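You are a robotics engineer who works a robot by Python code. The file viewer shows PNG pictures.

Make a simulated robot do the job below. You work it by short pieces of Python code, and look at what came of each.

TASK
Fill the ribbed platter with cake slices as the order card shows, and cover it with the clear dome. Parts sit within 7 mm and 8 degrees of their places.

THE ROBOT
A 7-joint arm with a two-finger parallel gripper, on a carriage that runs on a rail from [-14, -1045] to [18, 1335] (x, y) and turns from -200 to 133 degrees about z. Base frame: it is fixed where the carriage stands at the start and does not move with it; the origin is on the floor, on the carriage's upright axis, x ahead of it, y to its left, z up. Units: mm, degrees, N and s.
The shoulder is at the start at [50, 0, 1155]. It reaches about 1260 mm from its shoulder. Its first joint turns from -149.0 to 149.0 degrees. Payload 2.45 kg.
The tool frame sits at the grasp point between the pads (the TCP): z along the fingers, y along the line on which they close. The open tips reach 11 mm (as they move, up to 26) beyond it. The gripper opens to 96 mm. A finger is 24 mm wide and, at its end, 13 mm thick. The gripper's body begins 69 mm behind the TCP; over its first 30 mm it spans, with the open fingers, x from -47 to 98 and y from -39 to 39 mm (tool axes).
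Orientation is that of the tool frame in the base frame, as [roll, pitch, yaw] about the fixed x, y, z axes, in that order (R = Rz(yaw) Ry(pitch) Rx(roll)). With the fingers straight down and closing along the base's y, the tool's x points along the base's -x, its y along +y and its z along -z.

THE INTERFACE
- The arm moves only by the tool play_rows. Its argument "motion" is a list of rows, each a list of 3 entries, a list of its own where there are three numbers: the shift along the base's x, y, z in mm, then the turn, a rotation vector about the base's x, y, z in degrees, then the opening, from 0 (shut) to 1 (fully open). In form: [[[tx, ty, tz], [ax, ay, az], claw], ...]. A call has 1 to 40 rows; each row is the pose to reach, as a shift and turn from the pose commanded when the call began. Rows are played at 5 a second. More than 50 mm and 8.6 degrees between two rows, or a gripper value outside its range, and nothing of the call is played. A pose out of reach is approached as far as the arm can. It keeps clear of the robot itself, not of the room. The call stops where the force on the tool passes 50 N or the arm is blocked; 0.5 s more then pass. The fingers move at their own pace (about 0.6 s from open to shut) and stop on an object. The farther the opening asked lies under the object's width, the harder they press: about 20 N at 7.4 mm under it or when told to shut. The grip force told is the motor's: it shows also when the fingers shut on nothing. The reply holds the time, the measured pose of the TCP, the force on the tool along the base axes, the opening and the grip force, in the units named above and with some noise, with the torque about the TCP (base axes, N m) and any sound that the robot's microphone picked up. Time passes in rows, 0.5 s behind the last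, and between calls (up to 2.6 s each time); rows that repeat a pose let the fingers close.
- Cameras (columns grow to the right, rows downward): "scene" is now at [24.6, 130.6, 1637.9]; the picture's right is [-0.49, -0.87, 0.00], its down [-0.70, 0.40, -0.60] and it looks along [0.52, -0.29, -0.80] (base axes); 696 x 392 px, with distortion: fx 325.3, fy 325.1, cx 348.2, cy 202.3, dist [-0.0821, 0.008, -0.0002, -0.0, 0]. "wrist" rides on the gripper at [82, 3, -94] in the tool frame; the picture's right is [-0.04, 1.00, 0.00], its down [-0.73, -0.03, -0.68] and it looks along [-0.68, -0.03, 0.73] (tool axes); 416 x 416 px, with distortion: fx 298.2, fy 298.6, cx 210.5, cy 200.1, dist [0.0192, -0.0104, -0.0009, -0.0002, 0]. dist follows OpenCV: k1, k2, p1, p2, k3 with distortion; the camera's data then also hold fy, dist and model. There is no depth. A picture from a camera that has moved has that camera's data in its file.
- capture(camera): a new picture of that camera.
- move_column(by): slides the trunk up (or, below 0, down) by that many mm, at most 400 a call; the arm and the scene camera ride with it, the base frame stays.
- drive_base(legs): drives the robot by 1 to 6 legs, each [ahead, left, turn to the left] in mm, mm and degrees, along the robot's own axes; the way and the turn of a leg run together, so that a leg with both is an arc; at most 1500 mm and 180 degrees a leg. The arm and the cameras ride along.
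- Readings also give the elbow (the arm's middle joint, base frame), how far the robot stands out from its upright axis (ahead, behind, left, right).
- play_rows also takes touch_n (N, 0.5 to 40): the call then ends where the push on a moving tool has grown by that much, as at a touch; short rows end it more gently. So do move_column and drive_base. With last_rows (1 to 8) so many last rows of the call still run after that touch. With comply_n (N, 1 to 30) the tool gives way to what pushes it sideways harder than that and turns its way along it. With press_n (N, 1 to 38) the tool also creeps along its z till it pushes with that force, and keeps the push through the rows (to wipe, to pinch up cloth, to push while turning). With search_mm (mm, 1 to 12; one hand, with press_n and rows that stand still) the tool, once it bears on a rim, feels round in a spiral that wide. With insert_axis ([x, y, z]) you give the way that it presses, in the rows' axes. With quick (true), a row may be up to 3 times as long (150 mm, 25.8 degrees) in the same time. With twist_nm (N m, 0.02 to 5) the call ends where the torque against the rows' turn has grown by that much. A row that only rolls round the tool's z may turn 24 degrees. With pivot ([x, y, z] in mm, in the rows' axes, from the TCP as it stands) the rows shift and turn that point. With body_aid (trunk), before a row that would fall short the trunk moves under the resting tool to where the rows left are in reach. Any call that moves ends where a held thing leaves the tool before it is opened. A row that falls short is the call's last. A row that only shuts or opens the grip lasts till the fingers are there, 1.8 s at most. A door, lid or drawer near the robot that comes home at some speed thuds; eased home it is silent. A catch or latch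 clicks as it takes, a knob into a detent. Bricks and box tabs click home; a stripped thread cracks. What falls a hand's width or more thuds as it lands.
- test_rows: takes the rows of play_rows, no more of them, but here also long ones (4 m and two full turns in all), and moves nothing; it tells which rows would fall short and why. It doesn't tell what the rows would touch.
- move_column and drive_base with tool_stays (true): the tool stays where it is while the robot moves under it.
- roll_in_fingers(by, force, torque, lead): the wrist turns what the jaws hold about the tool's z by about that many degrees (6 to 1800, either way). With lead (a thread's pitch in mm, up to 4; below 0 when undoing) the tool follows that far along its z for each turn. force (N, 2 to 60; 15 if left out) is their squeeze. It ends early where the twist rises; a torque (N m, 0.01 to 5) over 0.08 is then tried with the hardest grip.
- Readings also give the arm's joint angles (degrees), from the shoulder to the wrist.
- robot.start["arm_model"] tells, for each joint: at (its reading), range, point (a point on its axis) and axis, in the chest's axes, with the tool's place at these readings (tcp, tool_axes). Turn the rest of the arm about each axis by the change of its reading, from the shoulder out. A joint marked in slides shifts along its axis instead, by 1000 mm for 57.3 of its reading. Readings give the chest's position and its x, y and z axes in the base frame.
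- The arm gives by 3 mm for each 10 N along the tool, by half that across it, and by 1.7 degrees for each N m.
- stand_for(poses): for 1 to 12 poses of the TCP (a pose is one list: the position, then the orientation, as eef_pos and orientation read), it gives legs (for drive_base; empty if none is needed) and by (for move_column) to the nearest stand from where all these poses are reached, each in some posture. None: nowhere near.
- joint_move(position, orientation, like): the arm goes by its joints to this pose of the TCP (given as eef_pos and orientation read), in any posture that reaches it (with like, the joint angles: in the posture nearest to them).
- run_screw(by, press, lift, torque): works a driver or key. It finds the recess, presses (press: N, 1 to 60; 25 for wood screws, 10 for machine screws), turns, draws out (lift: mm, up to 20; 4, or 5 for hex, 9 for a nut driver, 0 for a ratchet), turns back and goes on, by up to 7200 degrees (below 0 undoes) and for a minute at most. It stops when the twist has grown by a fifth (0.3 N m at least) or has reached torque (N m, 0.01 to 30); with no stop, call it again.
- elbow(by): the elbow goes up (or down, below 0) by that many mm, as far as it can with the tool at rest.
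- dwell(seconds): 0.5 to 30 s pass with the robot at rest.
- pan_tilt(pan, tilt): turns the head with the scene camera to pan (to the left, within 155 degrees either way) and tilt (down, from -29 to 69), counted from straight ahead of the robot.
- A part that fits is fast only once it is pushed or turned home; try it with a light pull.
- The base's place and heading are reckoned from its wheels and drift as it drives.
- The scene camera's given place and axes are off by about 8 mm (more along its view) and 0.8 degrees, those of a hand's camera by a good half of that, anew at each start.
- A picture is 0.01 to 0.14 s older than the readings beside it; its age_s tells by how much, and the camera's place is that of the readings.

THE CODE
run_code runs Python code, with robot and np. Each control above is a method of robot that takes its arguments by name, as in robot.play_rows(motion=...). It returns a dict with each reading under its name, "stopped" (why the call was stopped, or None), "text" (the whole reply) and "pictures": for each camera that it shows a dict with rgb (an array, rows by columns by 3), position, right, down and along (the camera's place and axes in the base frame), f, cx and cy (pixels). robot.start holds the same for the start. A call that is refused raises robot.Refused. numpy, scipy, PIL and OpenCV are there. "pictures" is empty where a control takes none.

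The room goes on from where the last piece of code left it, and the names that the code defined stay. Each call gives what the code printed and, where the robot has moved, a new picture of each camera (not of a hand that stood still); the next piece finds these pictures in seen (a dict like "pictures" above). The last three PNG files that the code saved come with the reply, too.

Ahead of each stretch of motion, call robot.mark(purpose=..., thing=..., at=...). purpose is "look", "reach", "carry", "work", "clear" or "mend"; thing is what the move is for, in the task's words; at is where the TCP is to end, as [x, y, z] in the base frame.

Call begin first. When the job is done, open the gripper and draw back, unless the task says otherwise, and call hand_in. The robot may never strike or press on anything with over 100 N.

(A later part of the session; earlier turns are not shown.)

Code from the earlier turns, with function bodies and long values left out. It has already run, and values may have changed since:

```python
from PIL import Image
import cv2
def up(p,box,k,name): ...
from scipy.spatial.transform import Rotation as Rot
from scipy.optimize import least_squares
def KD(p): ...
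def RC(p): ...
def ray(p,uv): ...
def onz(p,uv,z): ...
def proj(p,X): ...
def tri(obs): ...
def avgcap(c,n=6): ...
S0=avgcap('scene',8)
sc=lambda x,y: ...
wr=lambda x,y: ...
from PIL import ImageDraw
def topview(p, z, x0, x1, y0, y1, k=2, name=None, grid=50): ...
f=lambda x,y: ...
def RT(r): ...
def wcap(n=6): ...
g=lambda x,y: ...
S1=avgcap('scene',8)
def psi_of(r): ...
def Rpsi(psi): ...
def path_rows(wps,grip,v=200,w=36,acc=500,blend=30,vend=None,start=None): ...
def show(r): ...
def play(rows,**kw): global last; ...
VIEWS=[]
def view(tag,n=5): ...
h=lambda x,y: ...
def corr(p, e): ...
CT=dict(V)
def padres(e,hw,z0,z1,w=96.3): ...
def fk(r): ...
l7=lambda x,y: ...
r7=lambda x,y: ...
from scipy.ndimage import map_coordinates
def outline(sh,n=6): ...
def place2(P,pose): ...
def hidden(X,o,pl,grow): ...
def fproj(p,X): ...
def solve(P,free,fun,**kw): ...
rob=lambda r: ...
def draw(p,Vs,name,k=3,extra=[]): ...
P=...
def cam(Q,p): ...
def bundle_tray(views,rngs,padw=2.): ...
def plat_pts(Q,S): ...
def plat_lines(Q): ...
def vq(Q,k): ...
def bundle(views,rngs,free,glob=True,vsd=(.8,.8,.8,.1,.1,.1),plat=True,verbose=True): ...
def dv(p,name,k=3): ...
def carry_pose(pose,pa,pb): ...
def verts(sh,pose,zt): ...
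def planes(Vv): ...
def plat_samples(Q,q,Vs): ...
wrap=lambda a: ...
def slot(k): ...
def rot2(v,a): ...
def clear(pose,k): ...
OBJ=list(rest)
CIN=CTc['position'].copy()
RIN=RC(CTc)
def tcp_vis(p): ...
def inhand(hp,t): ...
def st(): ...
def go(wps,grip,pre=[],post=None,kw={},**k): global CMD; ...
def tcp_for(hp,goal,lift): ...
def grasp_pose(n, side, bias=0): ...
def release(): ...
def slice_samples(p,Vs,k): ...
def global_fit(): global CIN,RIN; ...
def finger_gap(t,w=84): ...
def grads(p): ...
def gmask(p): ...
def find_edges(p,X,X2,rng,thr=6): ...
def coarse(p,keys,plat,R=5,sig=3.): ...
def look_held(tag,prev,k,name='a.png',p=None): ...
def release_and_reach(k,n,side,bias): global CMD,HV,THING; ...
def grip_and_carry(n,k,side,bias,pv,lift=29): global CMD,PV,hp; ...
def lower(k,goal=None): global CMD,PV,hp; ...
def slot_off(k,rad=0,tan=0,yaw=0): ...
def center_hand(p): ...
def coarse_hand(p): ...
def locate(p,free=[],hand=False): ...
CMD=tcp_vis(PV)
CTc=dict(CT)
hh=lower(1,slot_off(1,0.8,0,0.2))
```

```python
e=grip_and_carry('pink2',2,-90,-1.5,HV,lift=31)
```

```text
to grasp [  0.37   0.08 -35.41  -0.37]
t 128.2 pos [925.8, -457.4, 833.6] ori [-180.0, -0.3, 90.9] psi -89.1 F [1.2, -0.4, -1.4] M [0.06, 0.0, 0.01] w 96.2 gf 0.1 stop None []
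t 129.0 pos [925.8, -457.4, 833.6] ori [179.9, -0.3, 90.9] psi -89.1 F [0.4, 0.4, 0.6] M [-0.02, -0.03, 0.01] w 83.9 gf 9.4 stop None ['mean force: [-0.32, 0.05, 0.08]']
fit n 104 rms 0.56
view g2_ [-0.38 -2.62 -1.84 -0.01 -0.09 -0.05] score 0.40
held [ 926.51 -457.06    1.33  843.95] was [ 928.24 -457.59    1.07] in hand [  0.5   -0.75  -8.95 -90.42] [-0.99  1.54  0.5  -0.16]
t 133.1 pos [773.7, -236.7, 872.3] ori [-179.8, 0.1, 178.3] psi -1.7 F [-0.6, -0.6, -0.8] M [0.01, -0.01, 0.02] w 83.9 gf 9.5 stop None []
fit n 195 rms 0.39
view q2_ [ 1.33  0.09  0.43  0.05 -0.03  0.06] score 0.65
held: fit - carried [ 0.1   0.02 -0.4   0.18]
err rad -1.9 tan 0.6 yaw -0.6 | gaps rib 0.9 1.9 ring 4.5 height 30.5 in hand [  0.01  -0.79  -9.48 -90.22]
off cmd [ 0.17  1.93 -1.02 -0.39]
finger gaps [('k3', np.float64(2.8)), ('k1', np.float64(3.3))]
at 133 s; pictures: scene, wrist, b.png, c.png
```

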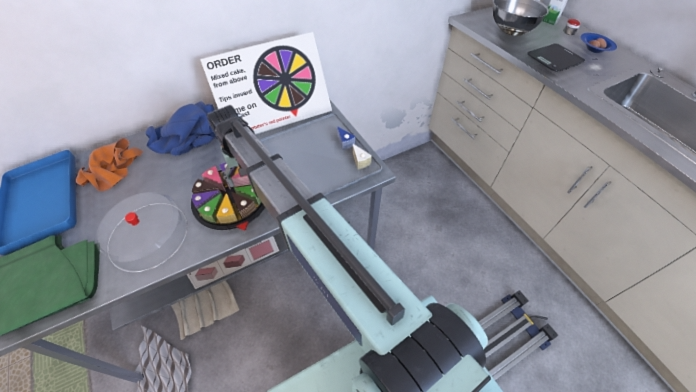

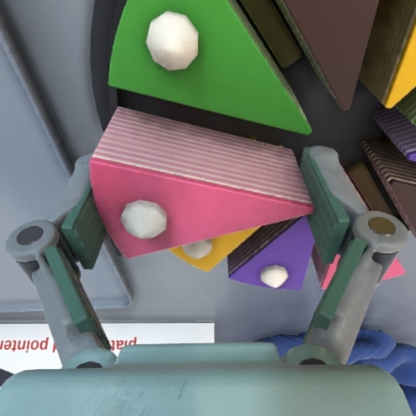

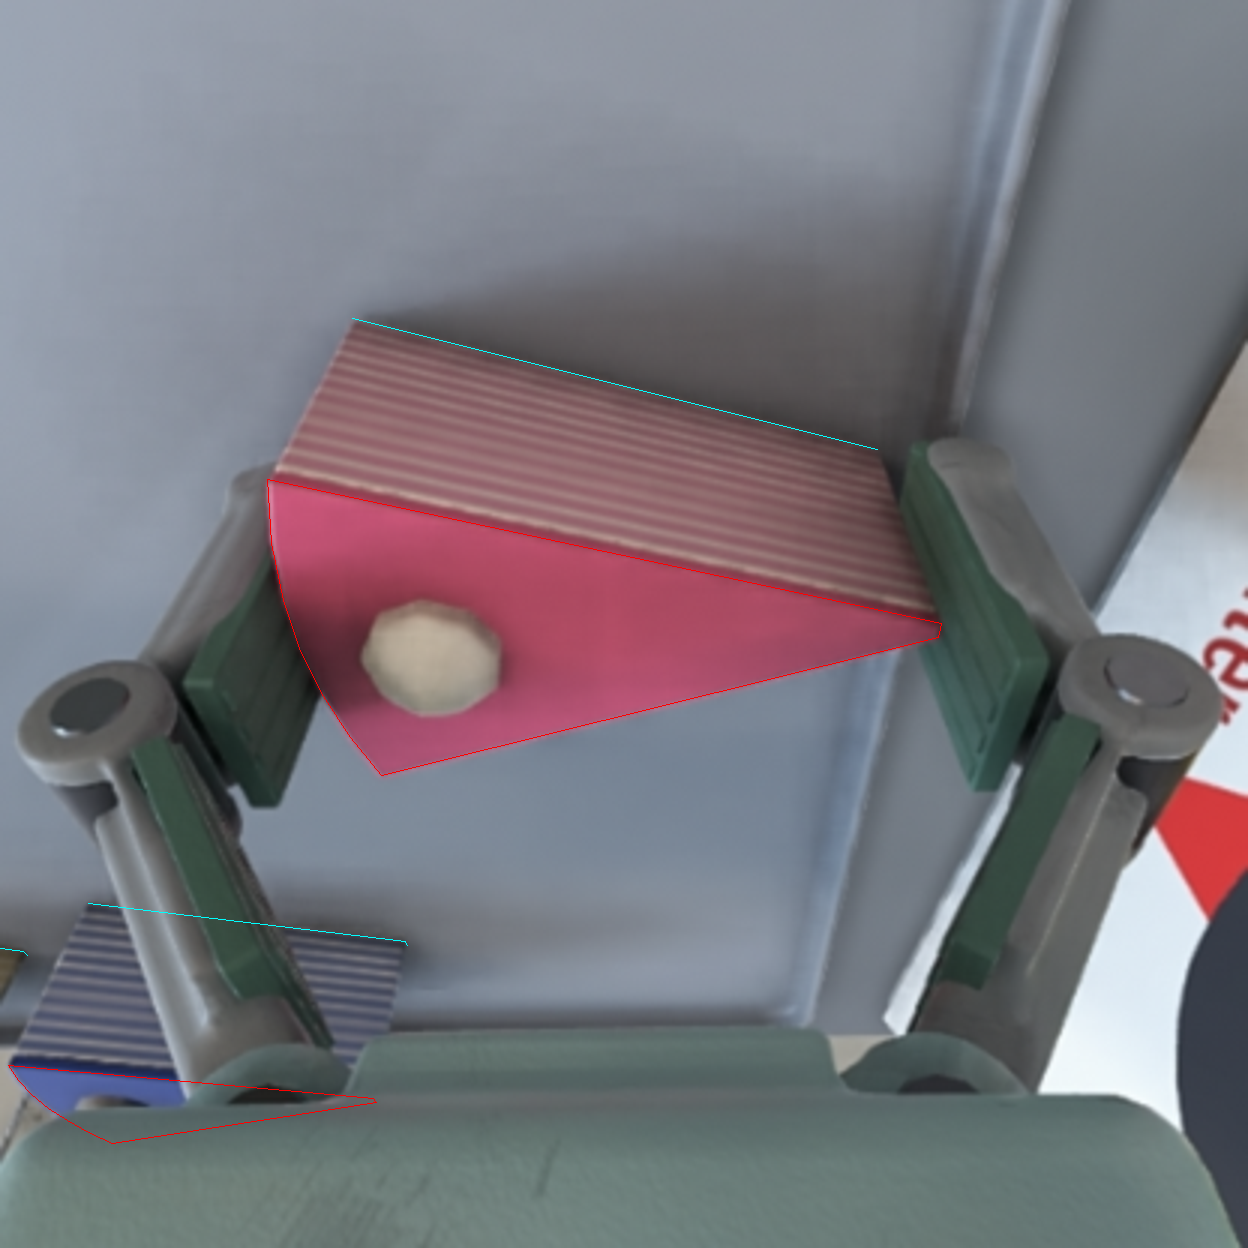

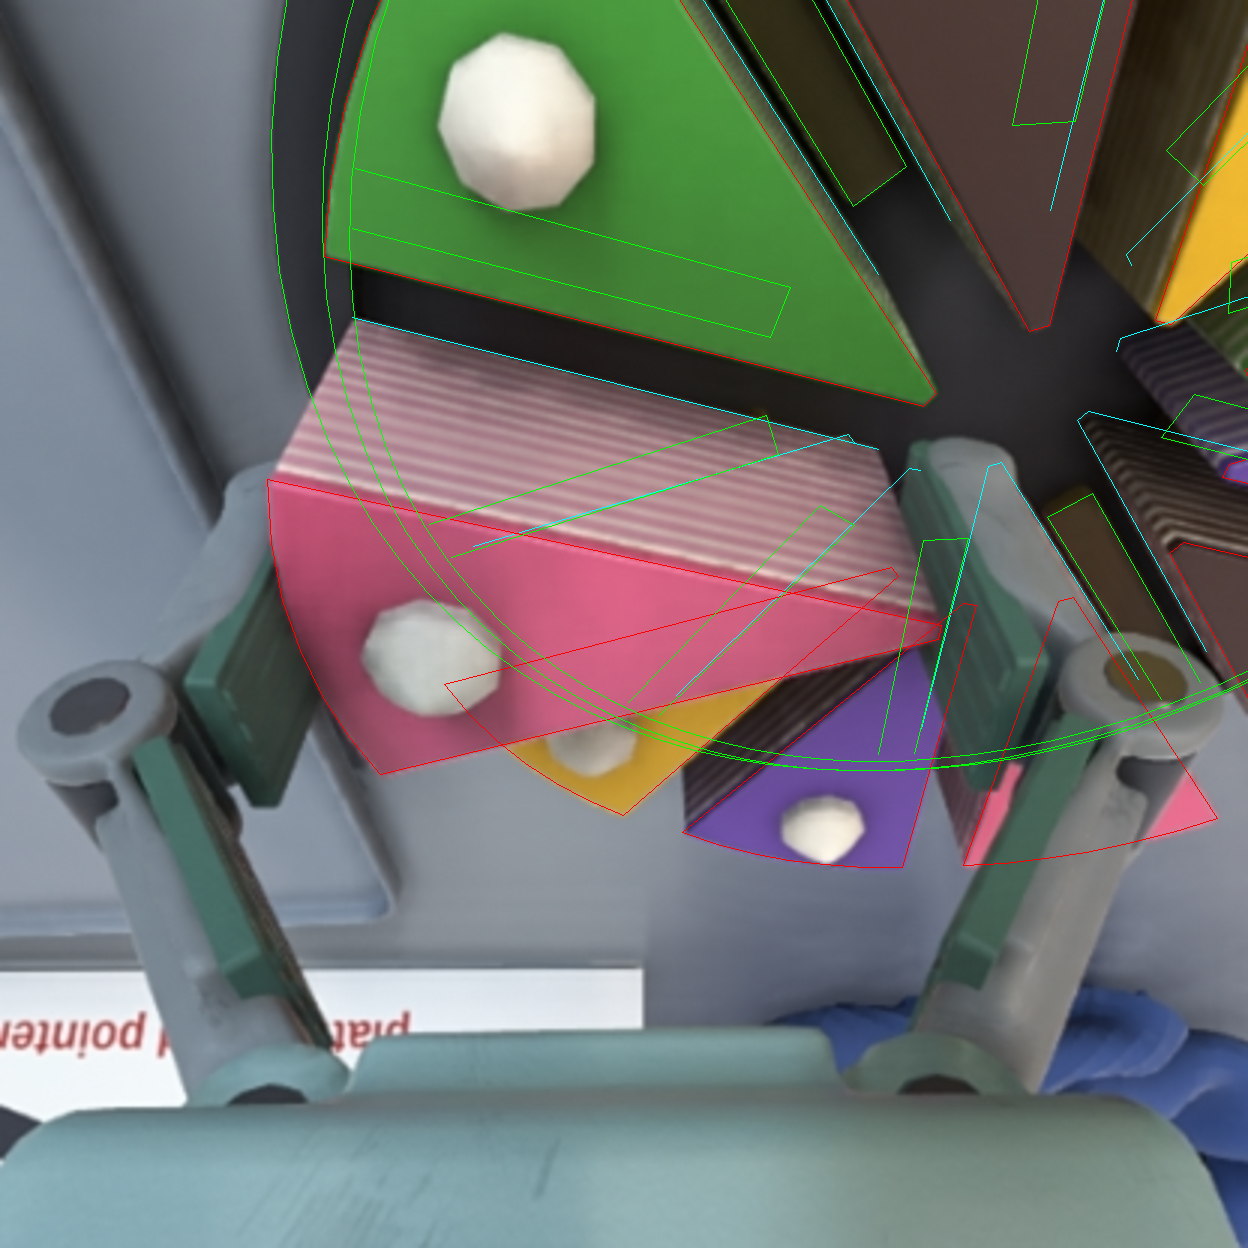

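```python
hh=lower(2,slot_off(2,0.4,0.5,-0.6))
if hh<2: release_and_reach(2,None,0,0)
```

```text
shift [ -0.15  -2.29 -32.71  -0.01]
finger gaps [('k3', np.float64(2.8)), ('k1', np.float64(3.2))]
t 135.6 pos [773.9, -240.5, 841.9] ori [-180.0, 0.0, 178.2] psi -1.8 F [0.7, 0.3, 0.7] M [0.09, 0.0, -0.03] w 83.9 gf 9.7 stop stopped in row 9: the force on the tool changed by as much as was asked; the commanded pose now lies on the row's line, as far along as the tool got []
fit n 133 rms 0.37
view r2_ [ 0.49  0.05 -0.13  0.09 -0.03 -0.  ] score 0.66
held: fit - carried [ 0.43 -0.04  0.19 -0.01]
err rad 0.6 tan 0.9 yaw -0.6 | gaps rib 1.4 2.9 ring 2.0 height -0.3 in hand [ -0.18  -0.7   -9.44 -90.31]
t 137.4 pos [772.9, -239.4, 885.6] ori [-180.0, 0.0, 178.2] psi -1.8 F [0.3, -0.7, 0.3] M [-0.01, -0.01, -0.01] w 96.2 gf 0.0 stop None []
fit n 213 rms 0.31
view u2_ [ 0.87 -0.71 -1.03  0.05 -0.03  0.03] score 0.69
PLACED 2 err rad 0.4 tan 0.6 yaw -0.5 | gaps rib 1.6 2.6 ring 2.2 [-0.34 -0.68  0.68  0.04]
at 137 s; pictures: scene, wrist, a.png, b.png
```

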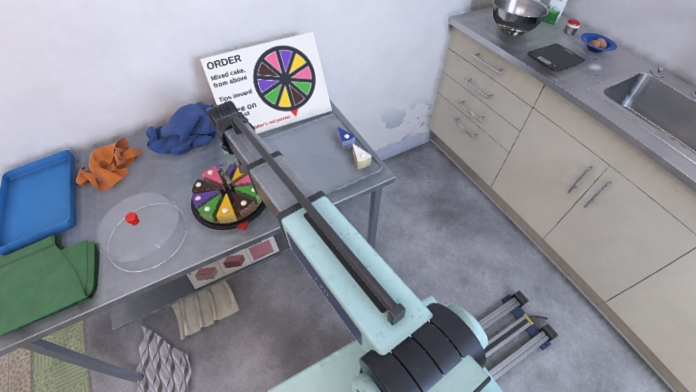

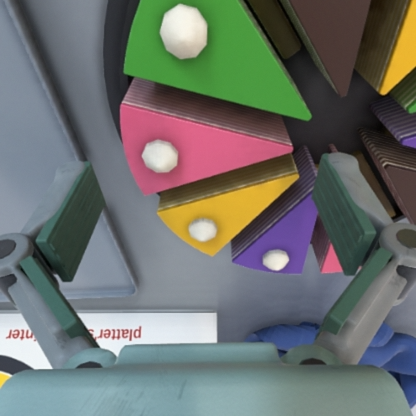

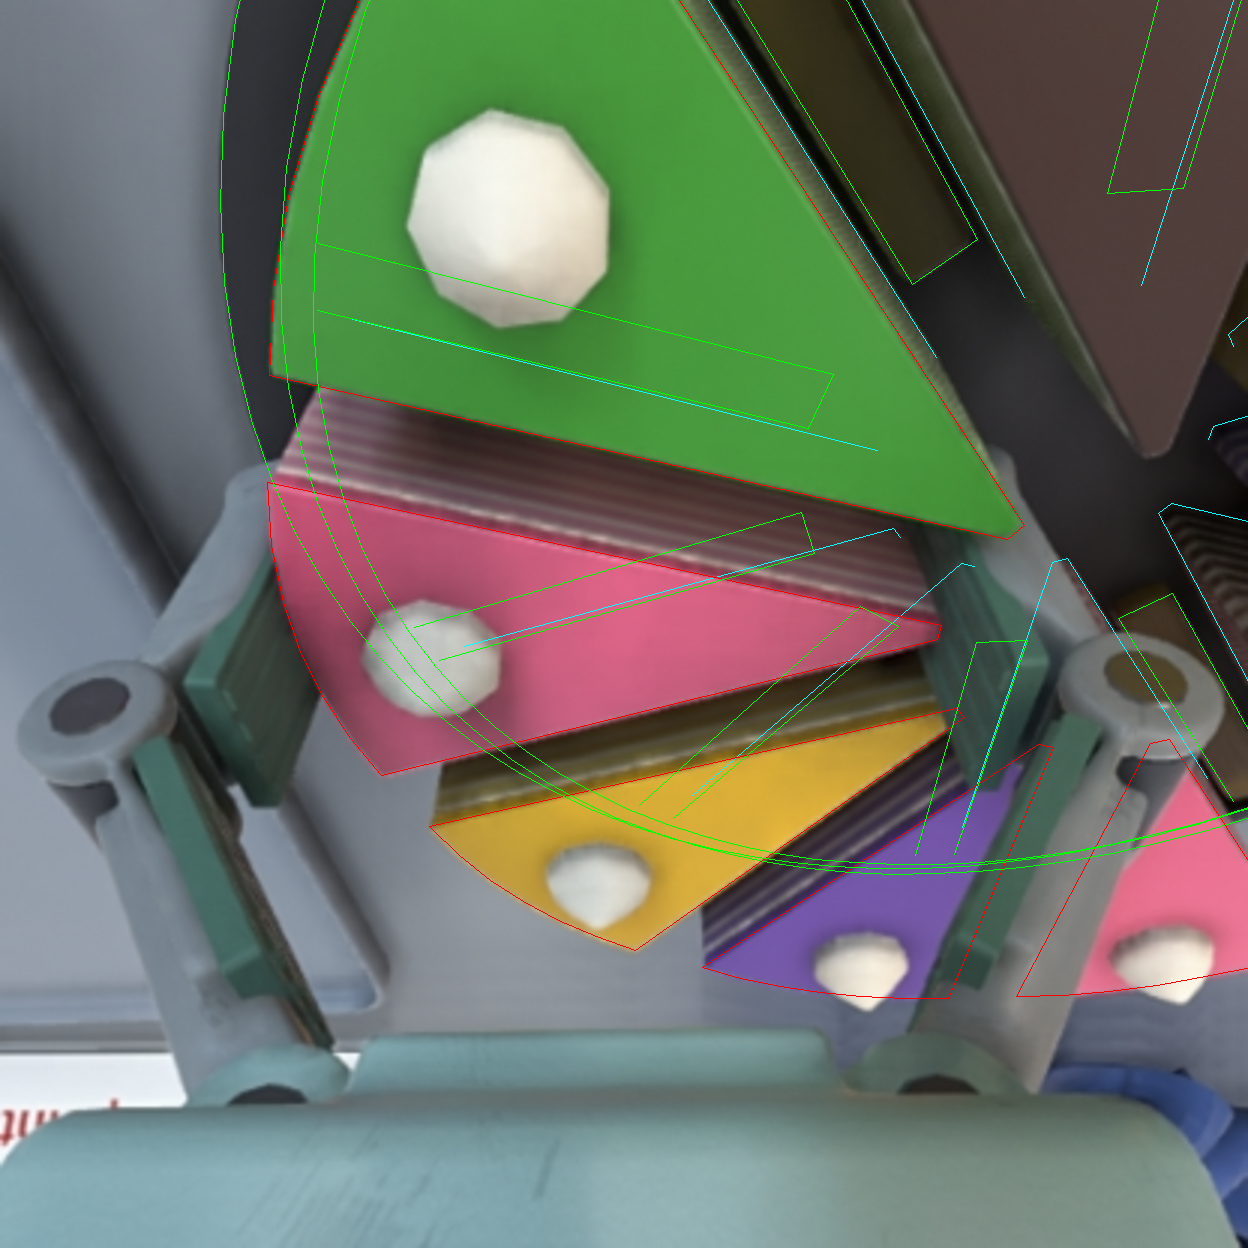

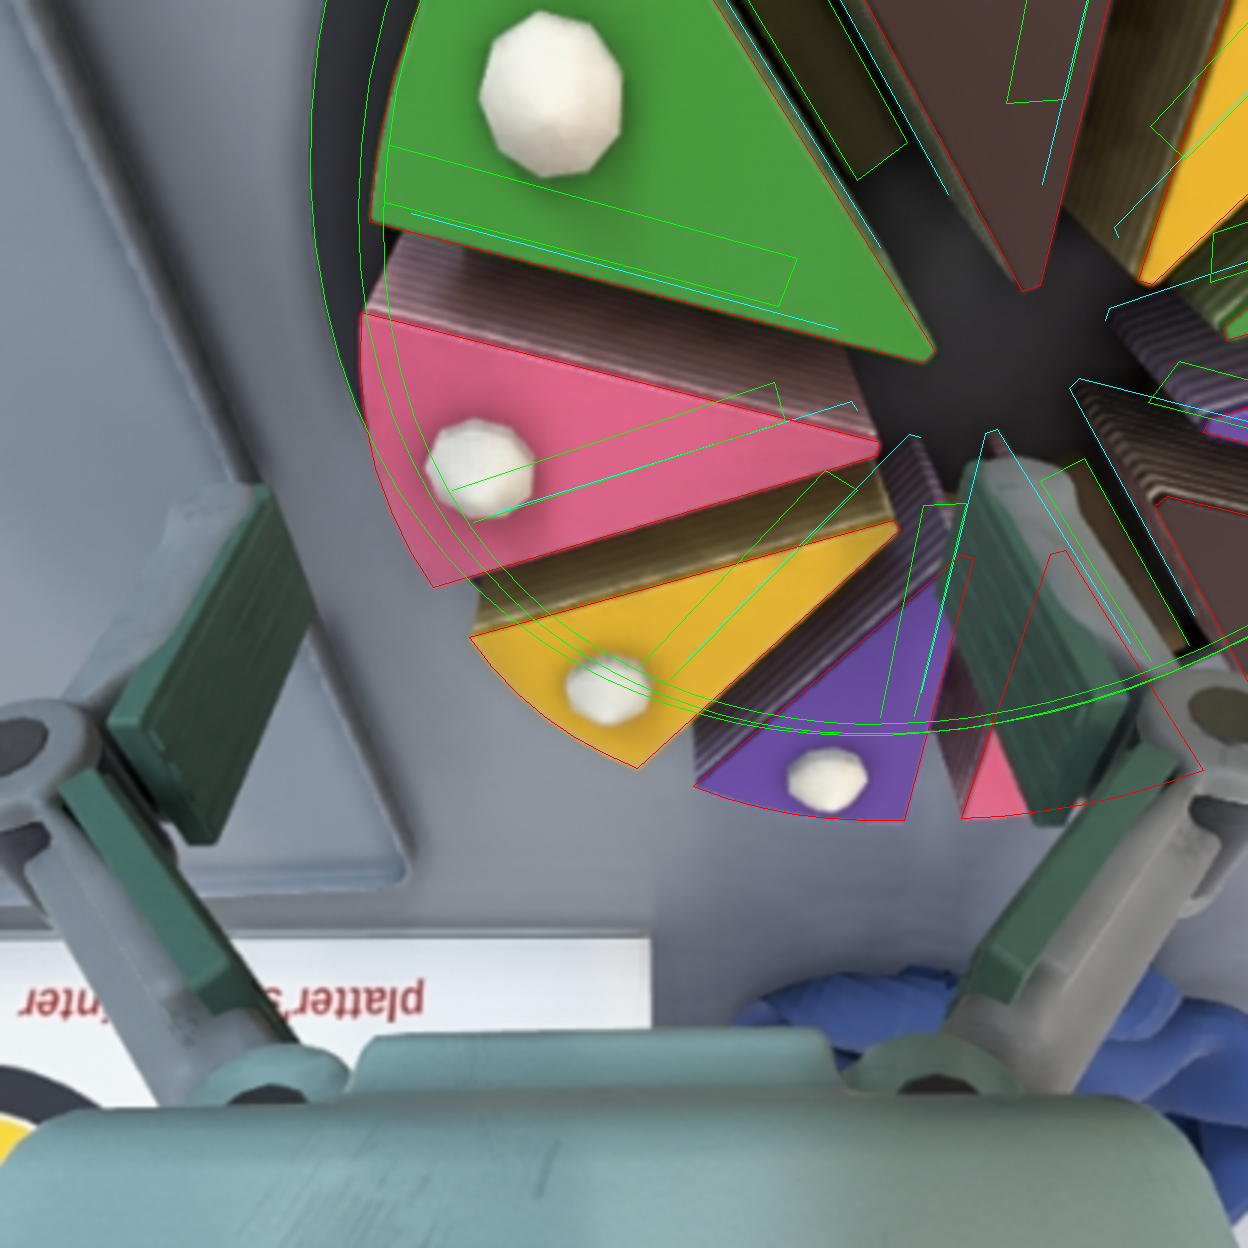

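```python
VT={p['tag']:p for p in VIEWS}
pts={'u9_':[(428,900),(460,835),(560,765),(760,722),(900,740),(1010,792),(480,978),(560,1020),(900,1010)],
'u8_':[(768,770),(800,655),(900,548),(1100,448),(1230,406),(790,840),(880,908),(970,930),(1210,912)],
'u7_':[(1165,10),(1100,140),(1047,360),(1052,440),(1160,607),(1235,637)],
'u0':[(280,767),(400,785),(520,830),(590,890),(611,945),(590,995)],
'p0':[(330,785),(450,802),(570,858),(616,930),(580,990),(480,1022)]}
def fr(x):
    R=[]
    for t_,L in pts.items():
        X=onz(cam(P,VT[t_]),[h(*q) for q in L],x[2]);R+=list(np.linalg.norm(X[:,:2]-x[:2],axis=1)-x[3])
    return R
o=least_squares(fr,[760,108,802,122]);print(o.x,o.fun.round(1));DM=o.x.copy()
up(S0,(222,163,252,193),24,'a.png');up(S1,(117,203,147,233),24,'b.png')
ims=[]
for p,box in((S0,(195,150,290,235)),(S1,(95,188,195,278))):
    q=cam(P,p);k=10;im=Image.fromarray(p['rgb']).crop(box);im=im.resize((im.width*k,im.height*k),Image.BICUBIC);d=ImageDraw.Draw(im)
    for z in range(860,920,10):
        u,v=(proj(q,[DM[0],DM[1],z])-box[:2]+.5)*k;d.line([u-5,v,u+5,v],fill='cyan');d.text((u+8,v-5),str(z),fill='cyan')
    a=np.radians(np.arange(0,361,10))
    for z,c in((DM[2],'lime'),(868,'yellow')):
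        for u,v in (proj(q,np.c_[DM[0]+DM[3]*np.cos(a),DM[1]+DM[3]*np.sin(a),z+0*a])-box[:2]+.5)*k: d.ellipse([u-1,v-1,u+1,v+1],fill=c)
    ims.append(im)
ims[0].save('a.png');ims[1].save('b.png')
```

```text
[762.09 103.1  801.1  120.94] [-0.9 -3.6 -2.4  0.9  0.3  0.2 -2.2  0.2 -2.6 -0.4  1.2  1.9 -0.6  0.6  0.3  2.   2.7  2.3 -0.3 -0.1 -0.3 -0.3  0.7  0.2 -0.   1.3  2.4  0.9  0.2 -0.6 -0.8
 -1.1 -1.3  0.2  1.4 -2.5]
at 137 s; pictures: a.png, b.png
```

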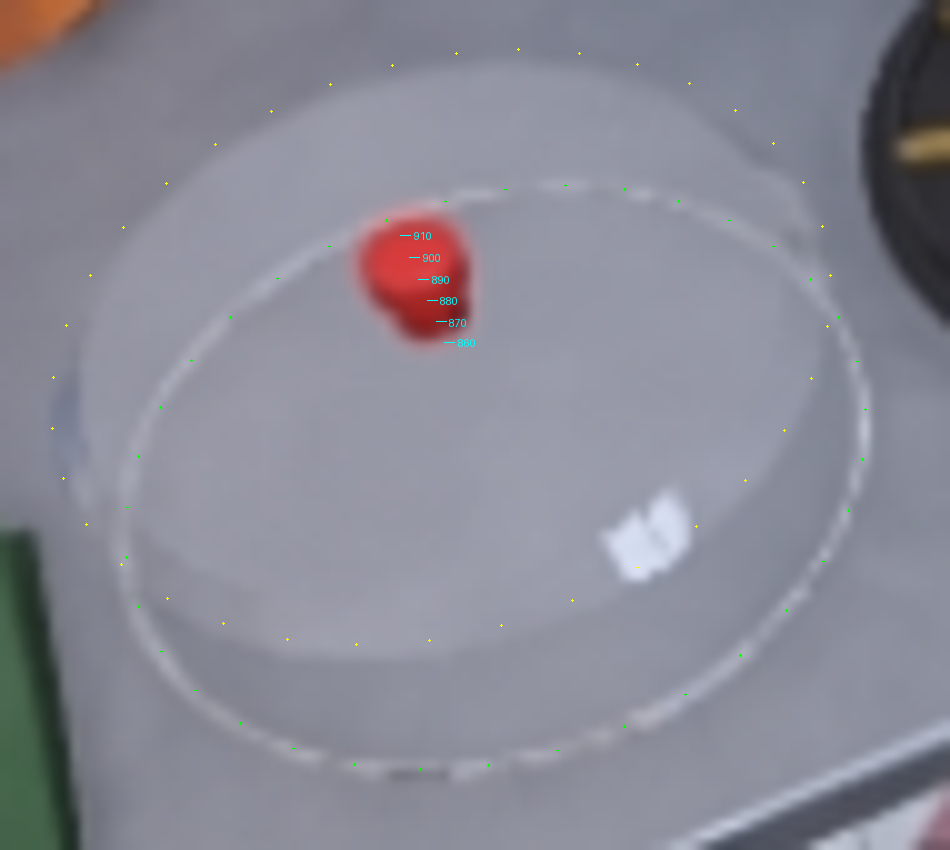

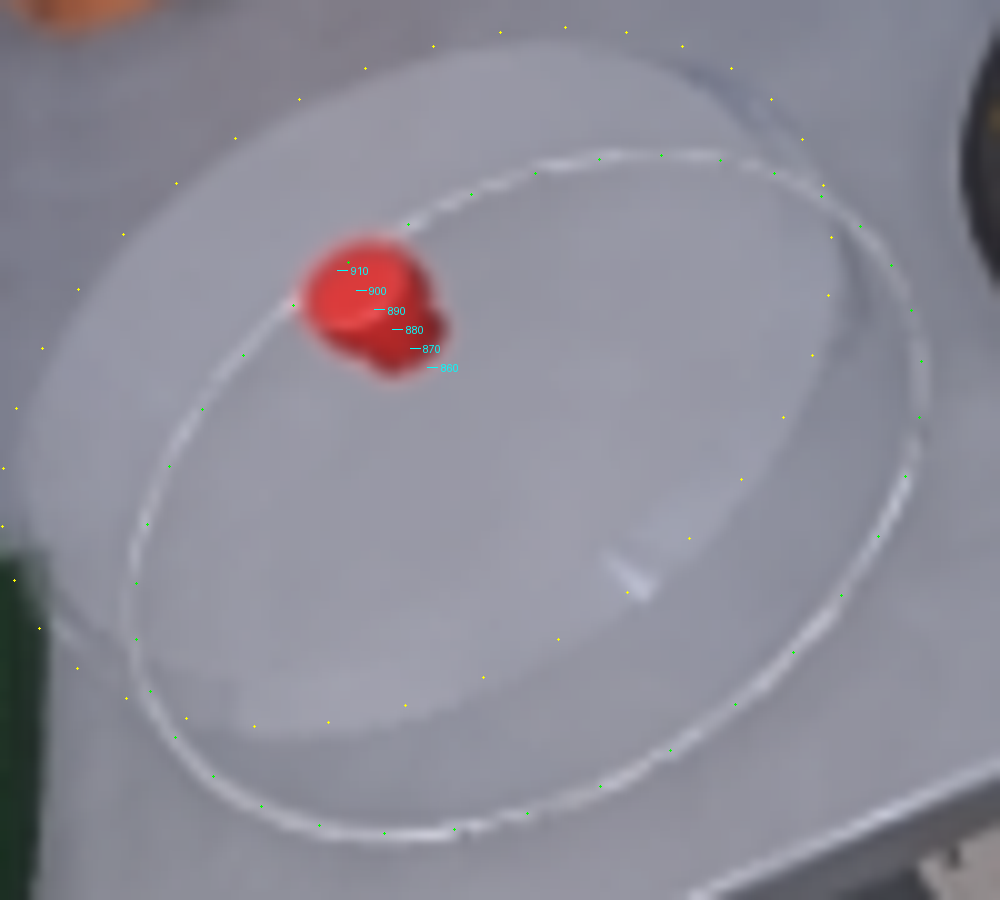

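```python
THING='clear dome'
robot.mark(purpose='reach',thing=THING,at=[762,103,900])
r=go([[CMD[0],CMD[1]+30,935,CMD[3]],[762,103,972,-1],[762,103,940,-1]],0.68,v=200,blend=35,pre=[]) if False else None
rows=path_rows([[CMD[0],CMD[1]+25,935,CMD[3]],[762,103,975,-1],[762,103,940,-1]],1,v=200,blend=35,start=st())
for i,q in enumerate(rows): q[2]=1.0 if i<3 else 0.68
play(rows);CMD=np.array([762,103,940,-1.])
D0=view('d0');D0['obj']=list(OBJ);P['vd0']=np.zeros(6)
a=np.radians(np.arange(0,361,5))
circ=lambda x,y,z,r_:np.c_[x+r_*np.cos(np.radians(np.arange(0,361,5))),y+r_*np.sin(np.radians(np.arange(0,361,5))),np.full(73,z)]
draw(cam(P,D0),{},'a.png',3,[circ(*DM),circ(DM[0],DM[1],900,16)])
```

```text
t 140.3 pos [763.4, 102.3, 938.4] ori [179.9, 0.0, 179.3] psi -0.7 F [0.1, -0.4, 0.1] M [-0.02, -0.01, 0.02] w 64.9 gf 0.1 stop None []
at 140 s; pictures: scene, wrist, a.png
```

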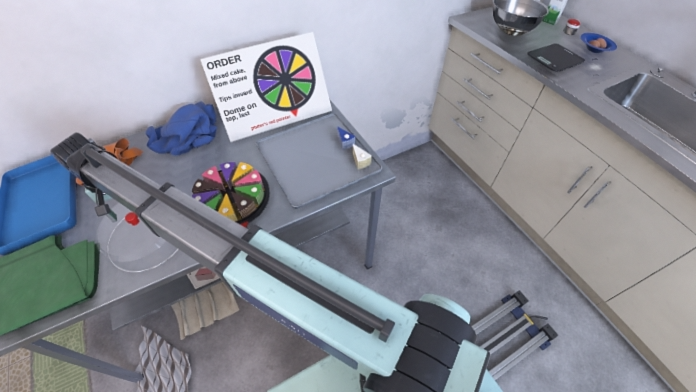

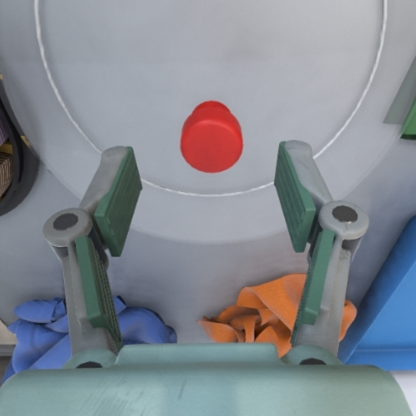

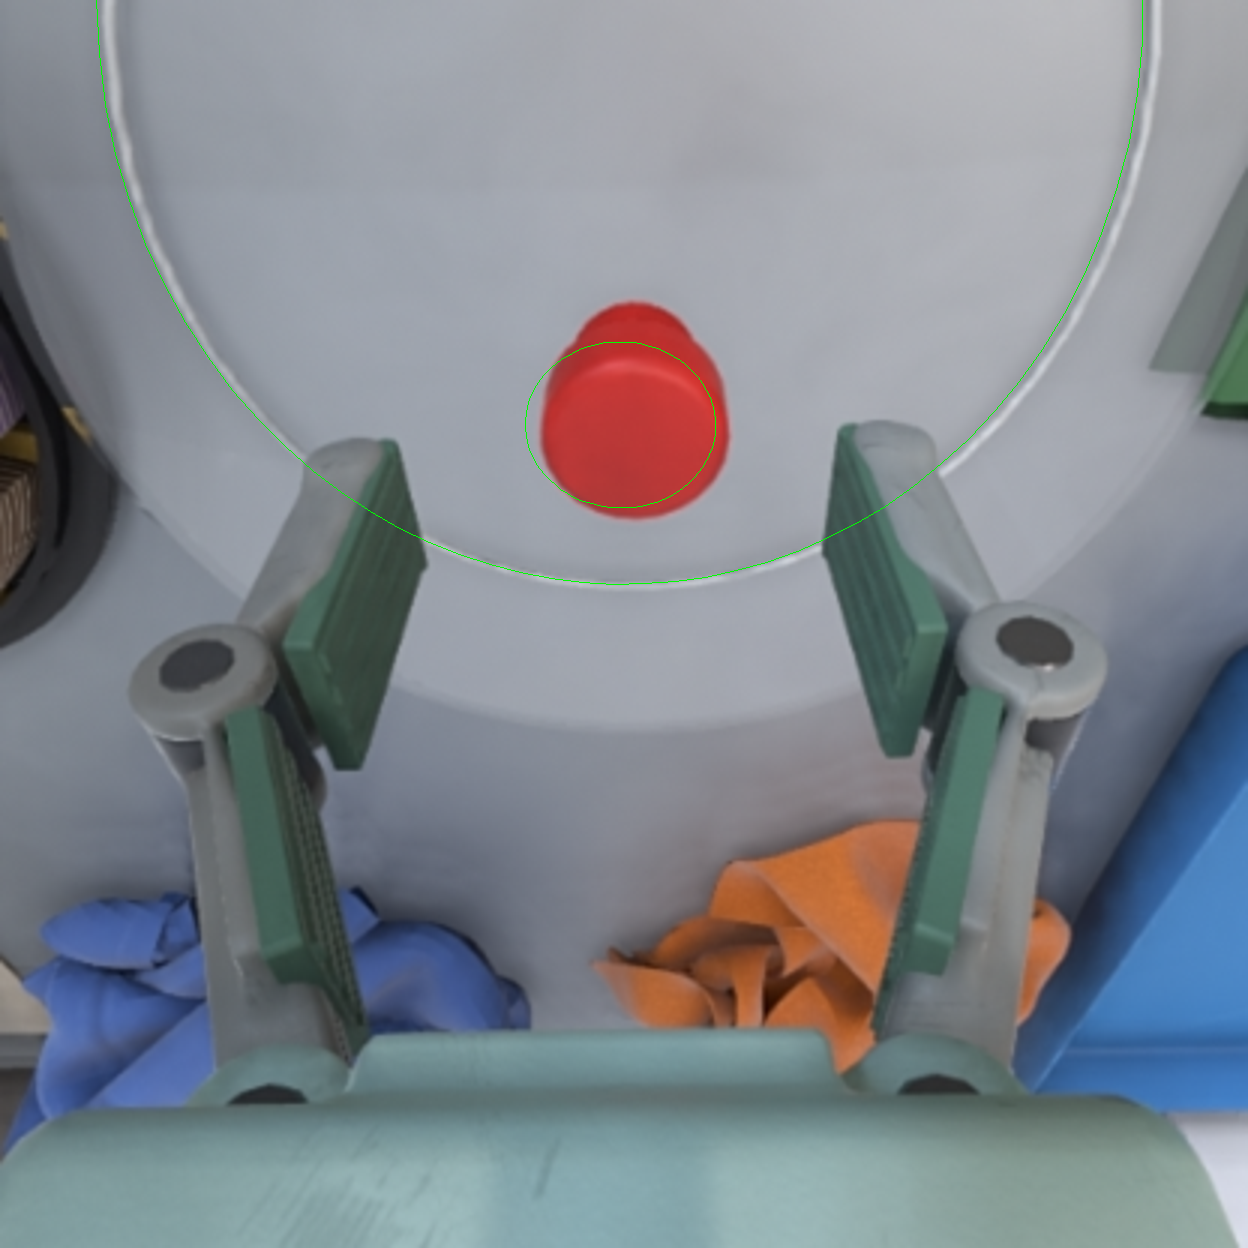

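```python
def ridge(p,X,mask,rng=7):
    q=cam(P,p);ok=((X-q['position'])@q['along'])/np.linalg.norm(X-q['position'],axis=1)>.6
    uv=fproj(q,X);tg=np.gradient(uv,axis=0);tg/=np.linalg.norm(tg,axis=1)[:,None];nr=np.c_[-tg[:,1],tg[:,0]]
    ok&=(uv.min(1)>3)&(uv.max(1)<412);ok&=~mask(uv);uv,nr=uv[ok],nr[ok]
    g_=p['rgb'].astype(float).min(2);ss=np.arange(-rng-3,rng+3.01,.25);Q=uv[:,None]+nr[:,None]*ss[None,:,None]
    pr=map_coordinates(cv2.GaussianBlur(g_,(0,0),.7),[Q[...,1],Q[...,0]],order=1,mode='nearest');sc_=pr[:,12:-12]-np.maximum(pr[:,:-24],pr[:,24:]);k=sc_.argmax(1)
    good=sc_.max(1)>5;return (uv+nr*ss[12:-12][k][:,None])[good]
def circ6(x,n=181):
    a=np.linspace(0,2*np.pi,n);return Rot.from_rotvec(np.radians([x[4],x[5],0])).apply(np.c_[x[3]*np.cos(a),x[3]*np.sin(a),0*a])+x[:3]
def cres(p,uv,x):
    q=cam(P,p);d=ray(q,uv);n=Rot.from_rotvec(np.radians([x[4],x[5],0])).apply([0,0,1]);X=q['position']+d*(((x[:3]-q['position'])@n)/(d@n))[:,None]
    return np.linalg.norm(X-x[:3],axis=1)-x[3]
uv0=ridge(D0,circ6(np.r_[DM+[1,2,0,0],0,0]),lambda u:((u[:,0]>98)&(u[:,0]<146))|((u[:,0]>270)&(u[:,0]<316)))
o=least_squares(lambda x:cres(D0,uv0,np.r_[x[:2],DM[2],x[2],0,0]),[762,105,121],loss='soft_l1',f_scale=.3);print(len(uv0),o.x,o.fun.std());DW=np.r_[o.x[:2],DM[2],o.x[2],0,0]
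o=least_squares(lambda x:cres(D0,uv0,np.r_[x[:3],DW[3],x[3:]]),[762,105,801,0,0],loss='soft_l1',f_scale=.3);print(o.x,o.fun.std())
q=cam(P,D0)
for nm,pp in(('top',[(541,435),(565,490),(635,519),(705,488),(730,430)]),('stem',[(580,335),(600,313),(635,302),(668,312),(690,335)])):
    o=least_squares(lambda x:np.linalg.norm(onz(q,[h(*u) for u in pp],x[0])[:,:2]-DW[:2],axis=1)-x[1],[890,14]);print(nm,o.x,o.fun)
S2=avgcap('scene',8);S2['tag']='s2';up(S2,(180,150,280,240),10,'b.png')
up(D0,(165,85,260,185),9,'a.png')
```

```text
89 [762.95 105.69 121.46] 0.32418862833885564
[763.17 106.52 801.15  -0.69   0.15] 0.28583101080872003
top [902.32  15.7 ] [ 0.19  0.03  0.31 -0.5  -0.03]
stem [873.85  11.5 ] [ 0.07  0.    0.08 -0.12 -0.03]
at 140 s; pictures: b.png, a.png
```

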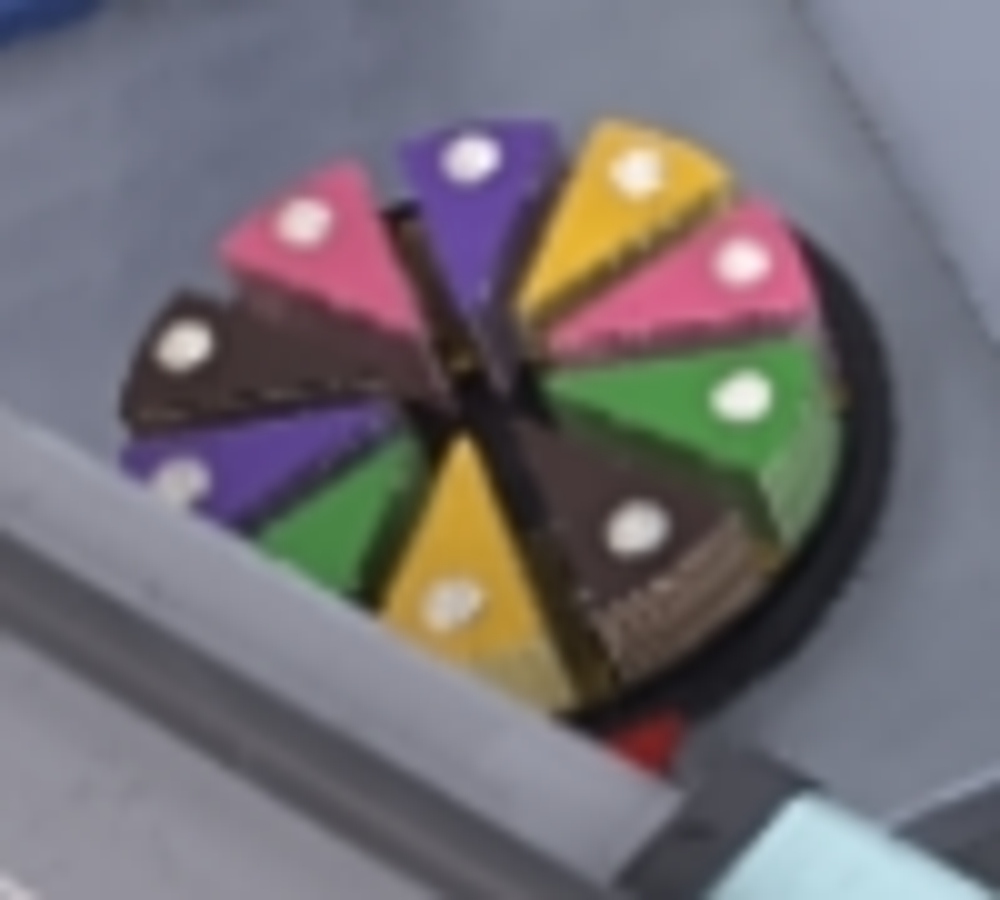

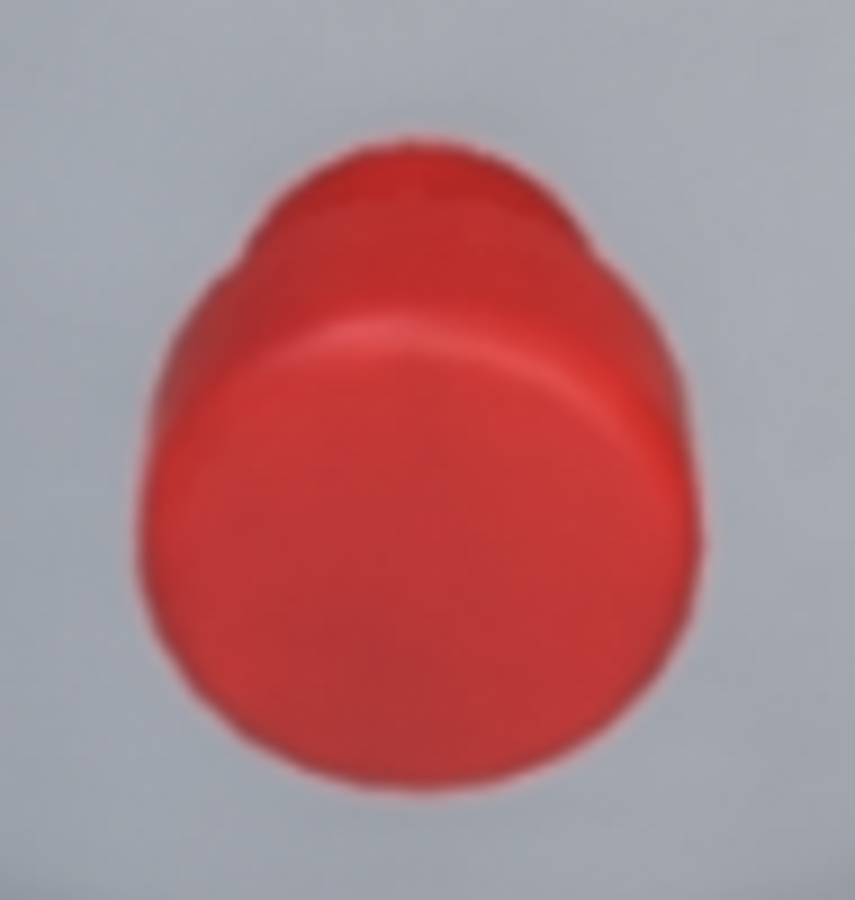

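```python
CMD=tcp_vis(D0);print(CMD)
G=np.array([DW[0]+.6,DW[1],904.5,CMD[3]])
r=go([G+[0,0,20,0],G],.68,v=80,blend=6);assert r['stopped'] is None and abs(r['wrist_force'][2])<3
r=play([[[0,0,0],[0,0,0],0.23]])
D1=view('d1');P['vd1']=np.zeros(6)
draw(cam(P,D1),{},'a.png',3,[circ6(DW)])
```

```text
[764.45 103.01 938.62  -0.79]
t 141.4 pos [761.1, 105.9, 905.5] ori [179.9, 0.0, 179.3] psi -0.7 F [-0.1, 0.6, 0.1] M [0.05, -0.02, 0.01] w 64.9 gf 0.1 stop None []
t 142.2 pos [761.1, 105.7, 905.7] ori [179.9, 0.0, 179.3] psi -0.7 F [-0.3, -1.0, 0.6] M [0.05, -0.01, 0.02] w 31.7 gf 18.2 stop None ['mean force: [-0.2, 0.32, 0.59]']
at 142 s; pictures: scene, wrist, a.png
```

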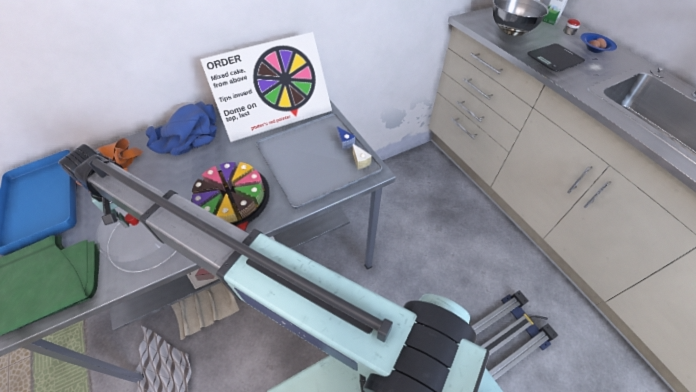

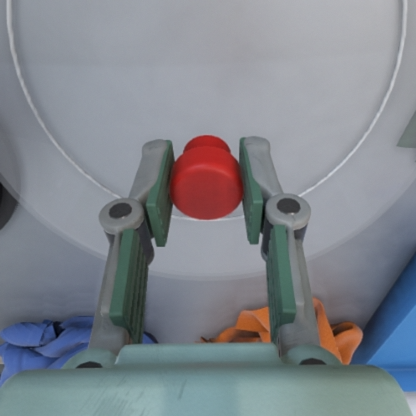

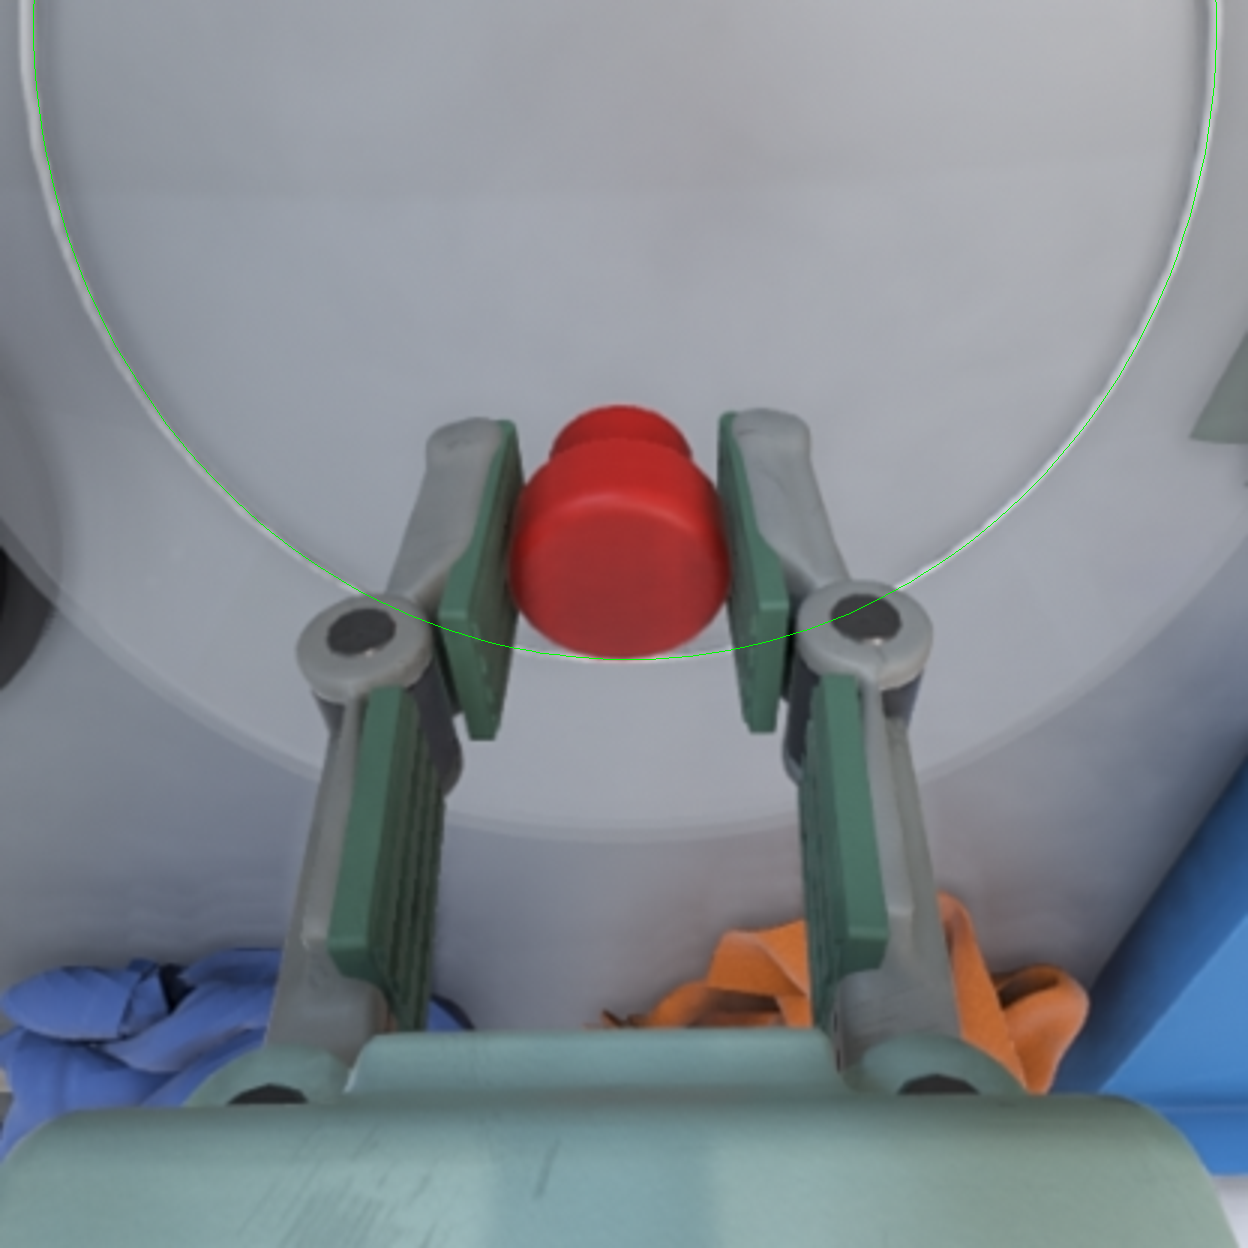

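```python
mk=lambda u:(u[:,0]>112)&(u[:,0]<300)
uv1=ridge(D1,circ6(DW),mk)
o=least_squares(lambda x:cres(D1,uv1,np.r_[x,DW[3],0,0]),DW[:3],loss='soft_l1',f_scale=.3);print(len(uv1),o.x,o.fun.std());DH=np.r_[o.x,DW[3],0,0]
t1=tcp_vis(D1);print(t1,DH[:3]-t1[:3])
CMD=t1;off=t1[:3]-DH[:3]
T=np.r_[np.r_[P['pl'][:2],860]+off,CMD[3]]
robot.mark(purpose='carry',thing=THING,at=(T[:3]-[0,0,48]).round(1).tolist())
r=go([CMD+[0,0,95,0],[T[0],T[1],CMD[2]+95,T[3]],T],.23,v=150,acc=300,blend=25)
D2=view('d2');D2['obj']=list(OBJ);P['vd2']=np.zeros(6)
up(D2,(0,0,416,416),3,'a.png')
```

```text
73 [762.32 104.8  802.07] 0.2195528816501708
[761.25 104.87 906.42  -0.82] [   1.07   -0.07 -104.35]
t 146.0 pos [771.9, -170.5, 962.7] ori [179.9, 0.0, 179.3] psi -0.7 F [0.4, 0.7, -2.6] M [0.03, -0.02, 0.0] w 31.7 gf 17.8 stop None []
at 146 s; pictures: scene, wrist, a.png
```

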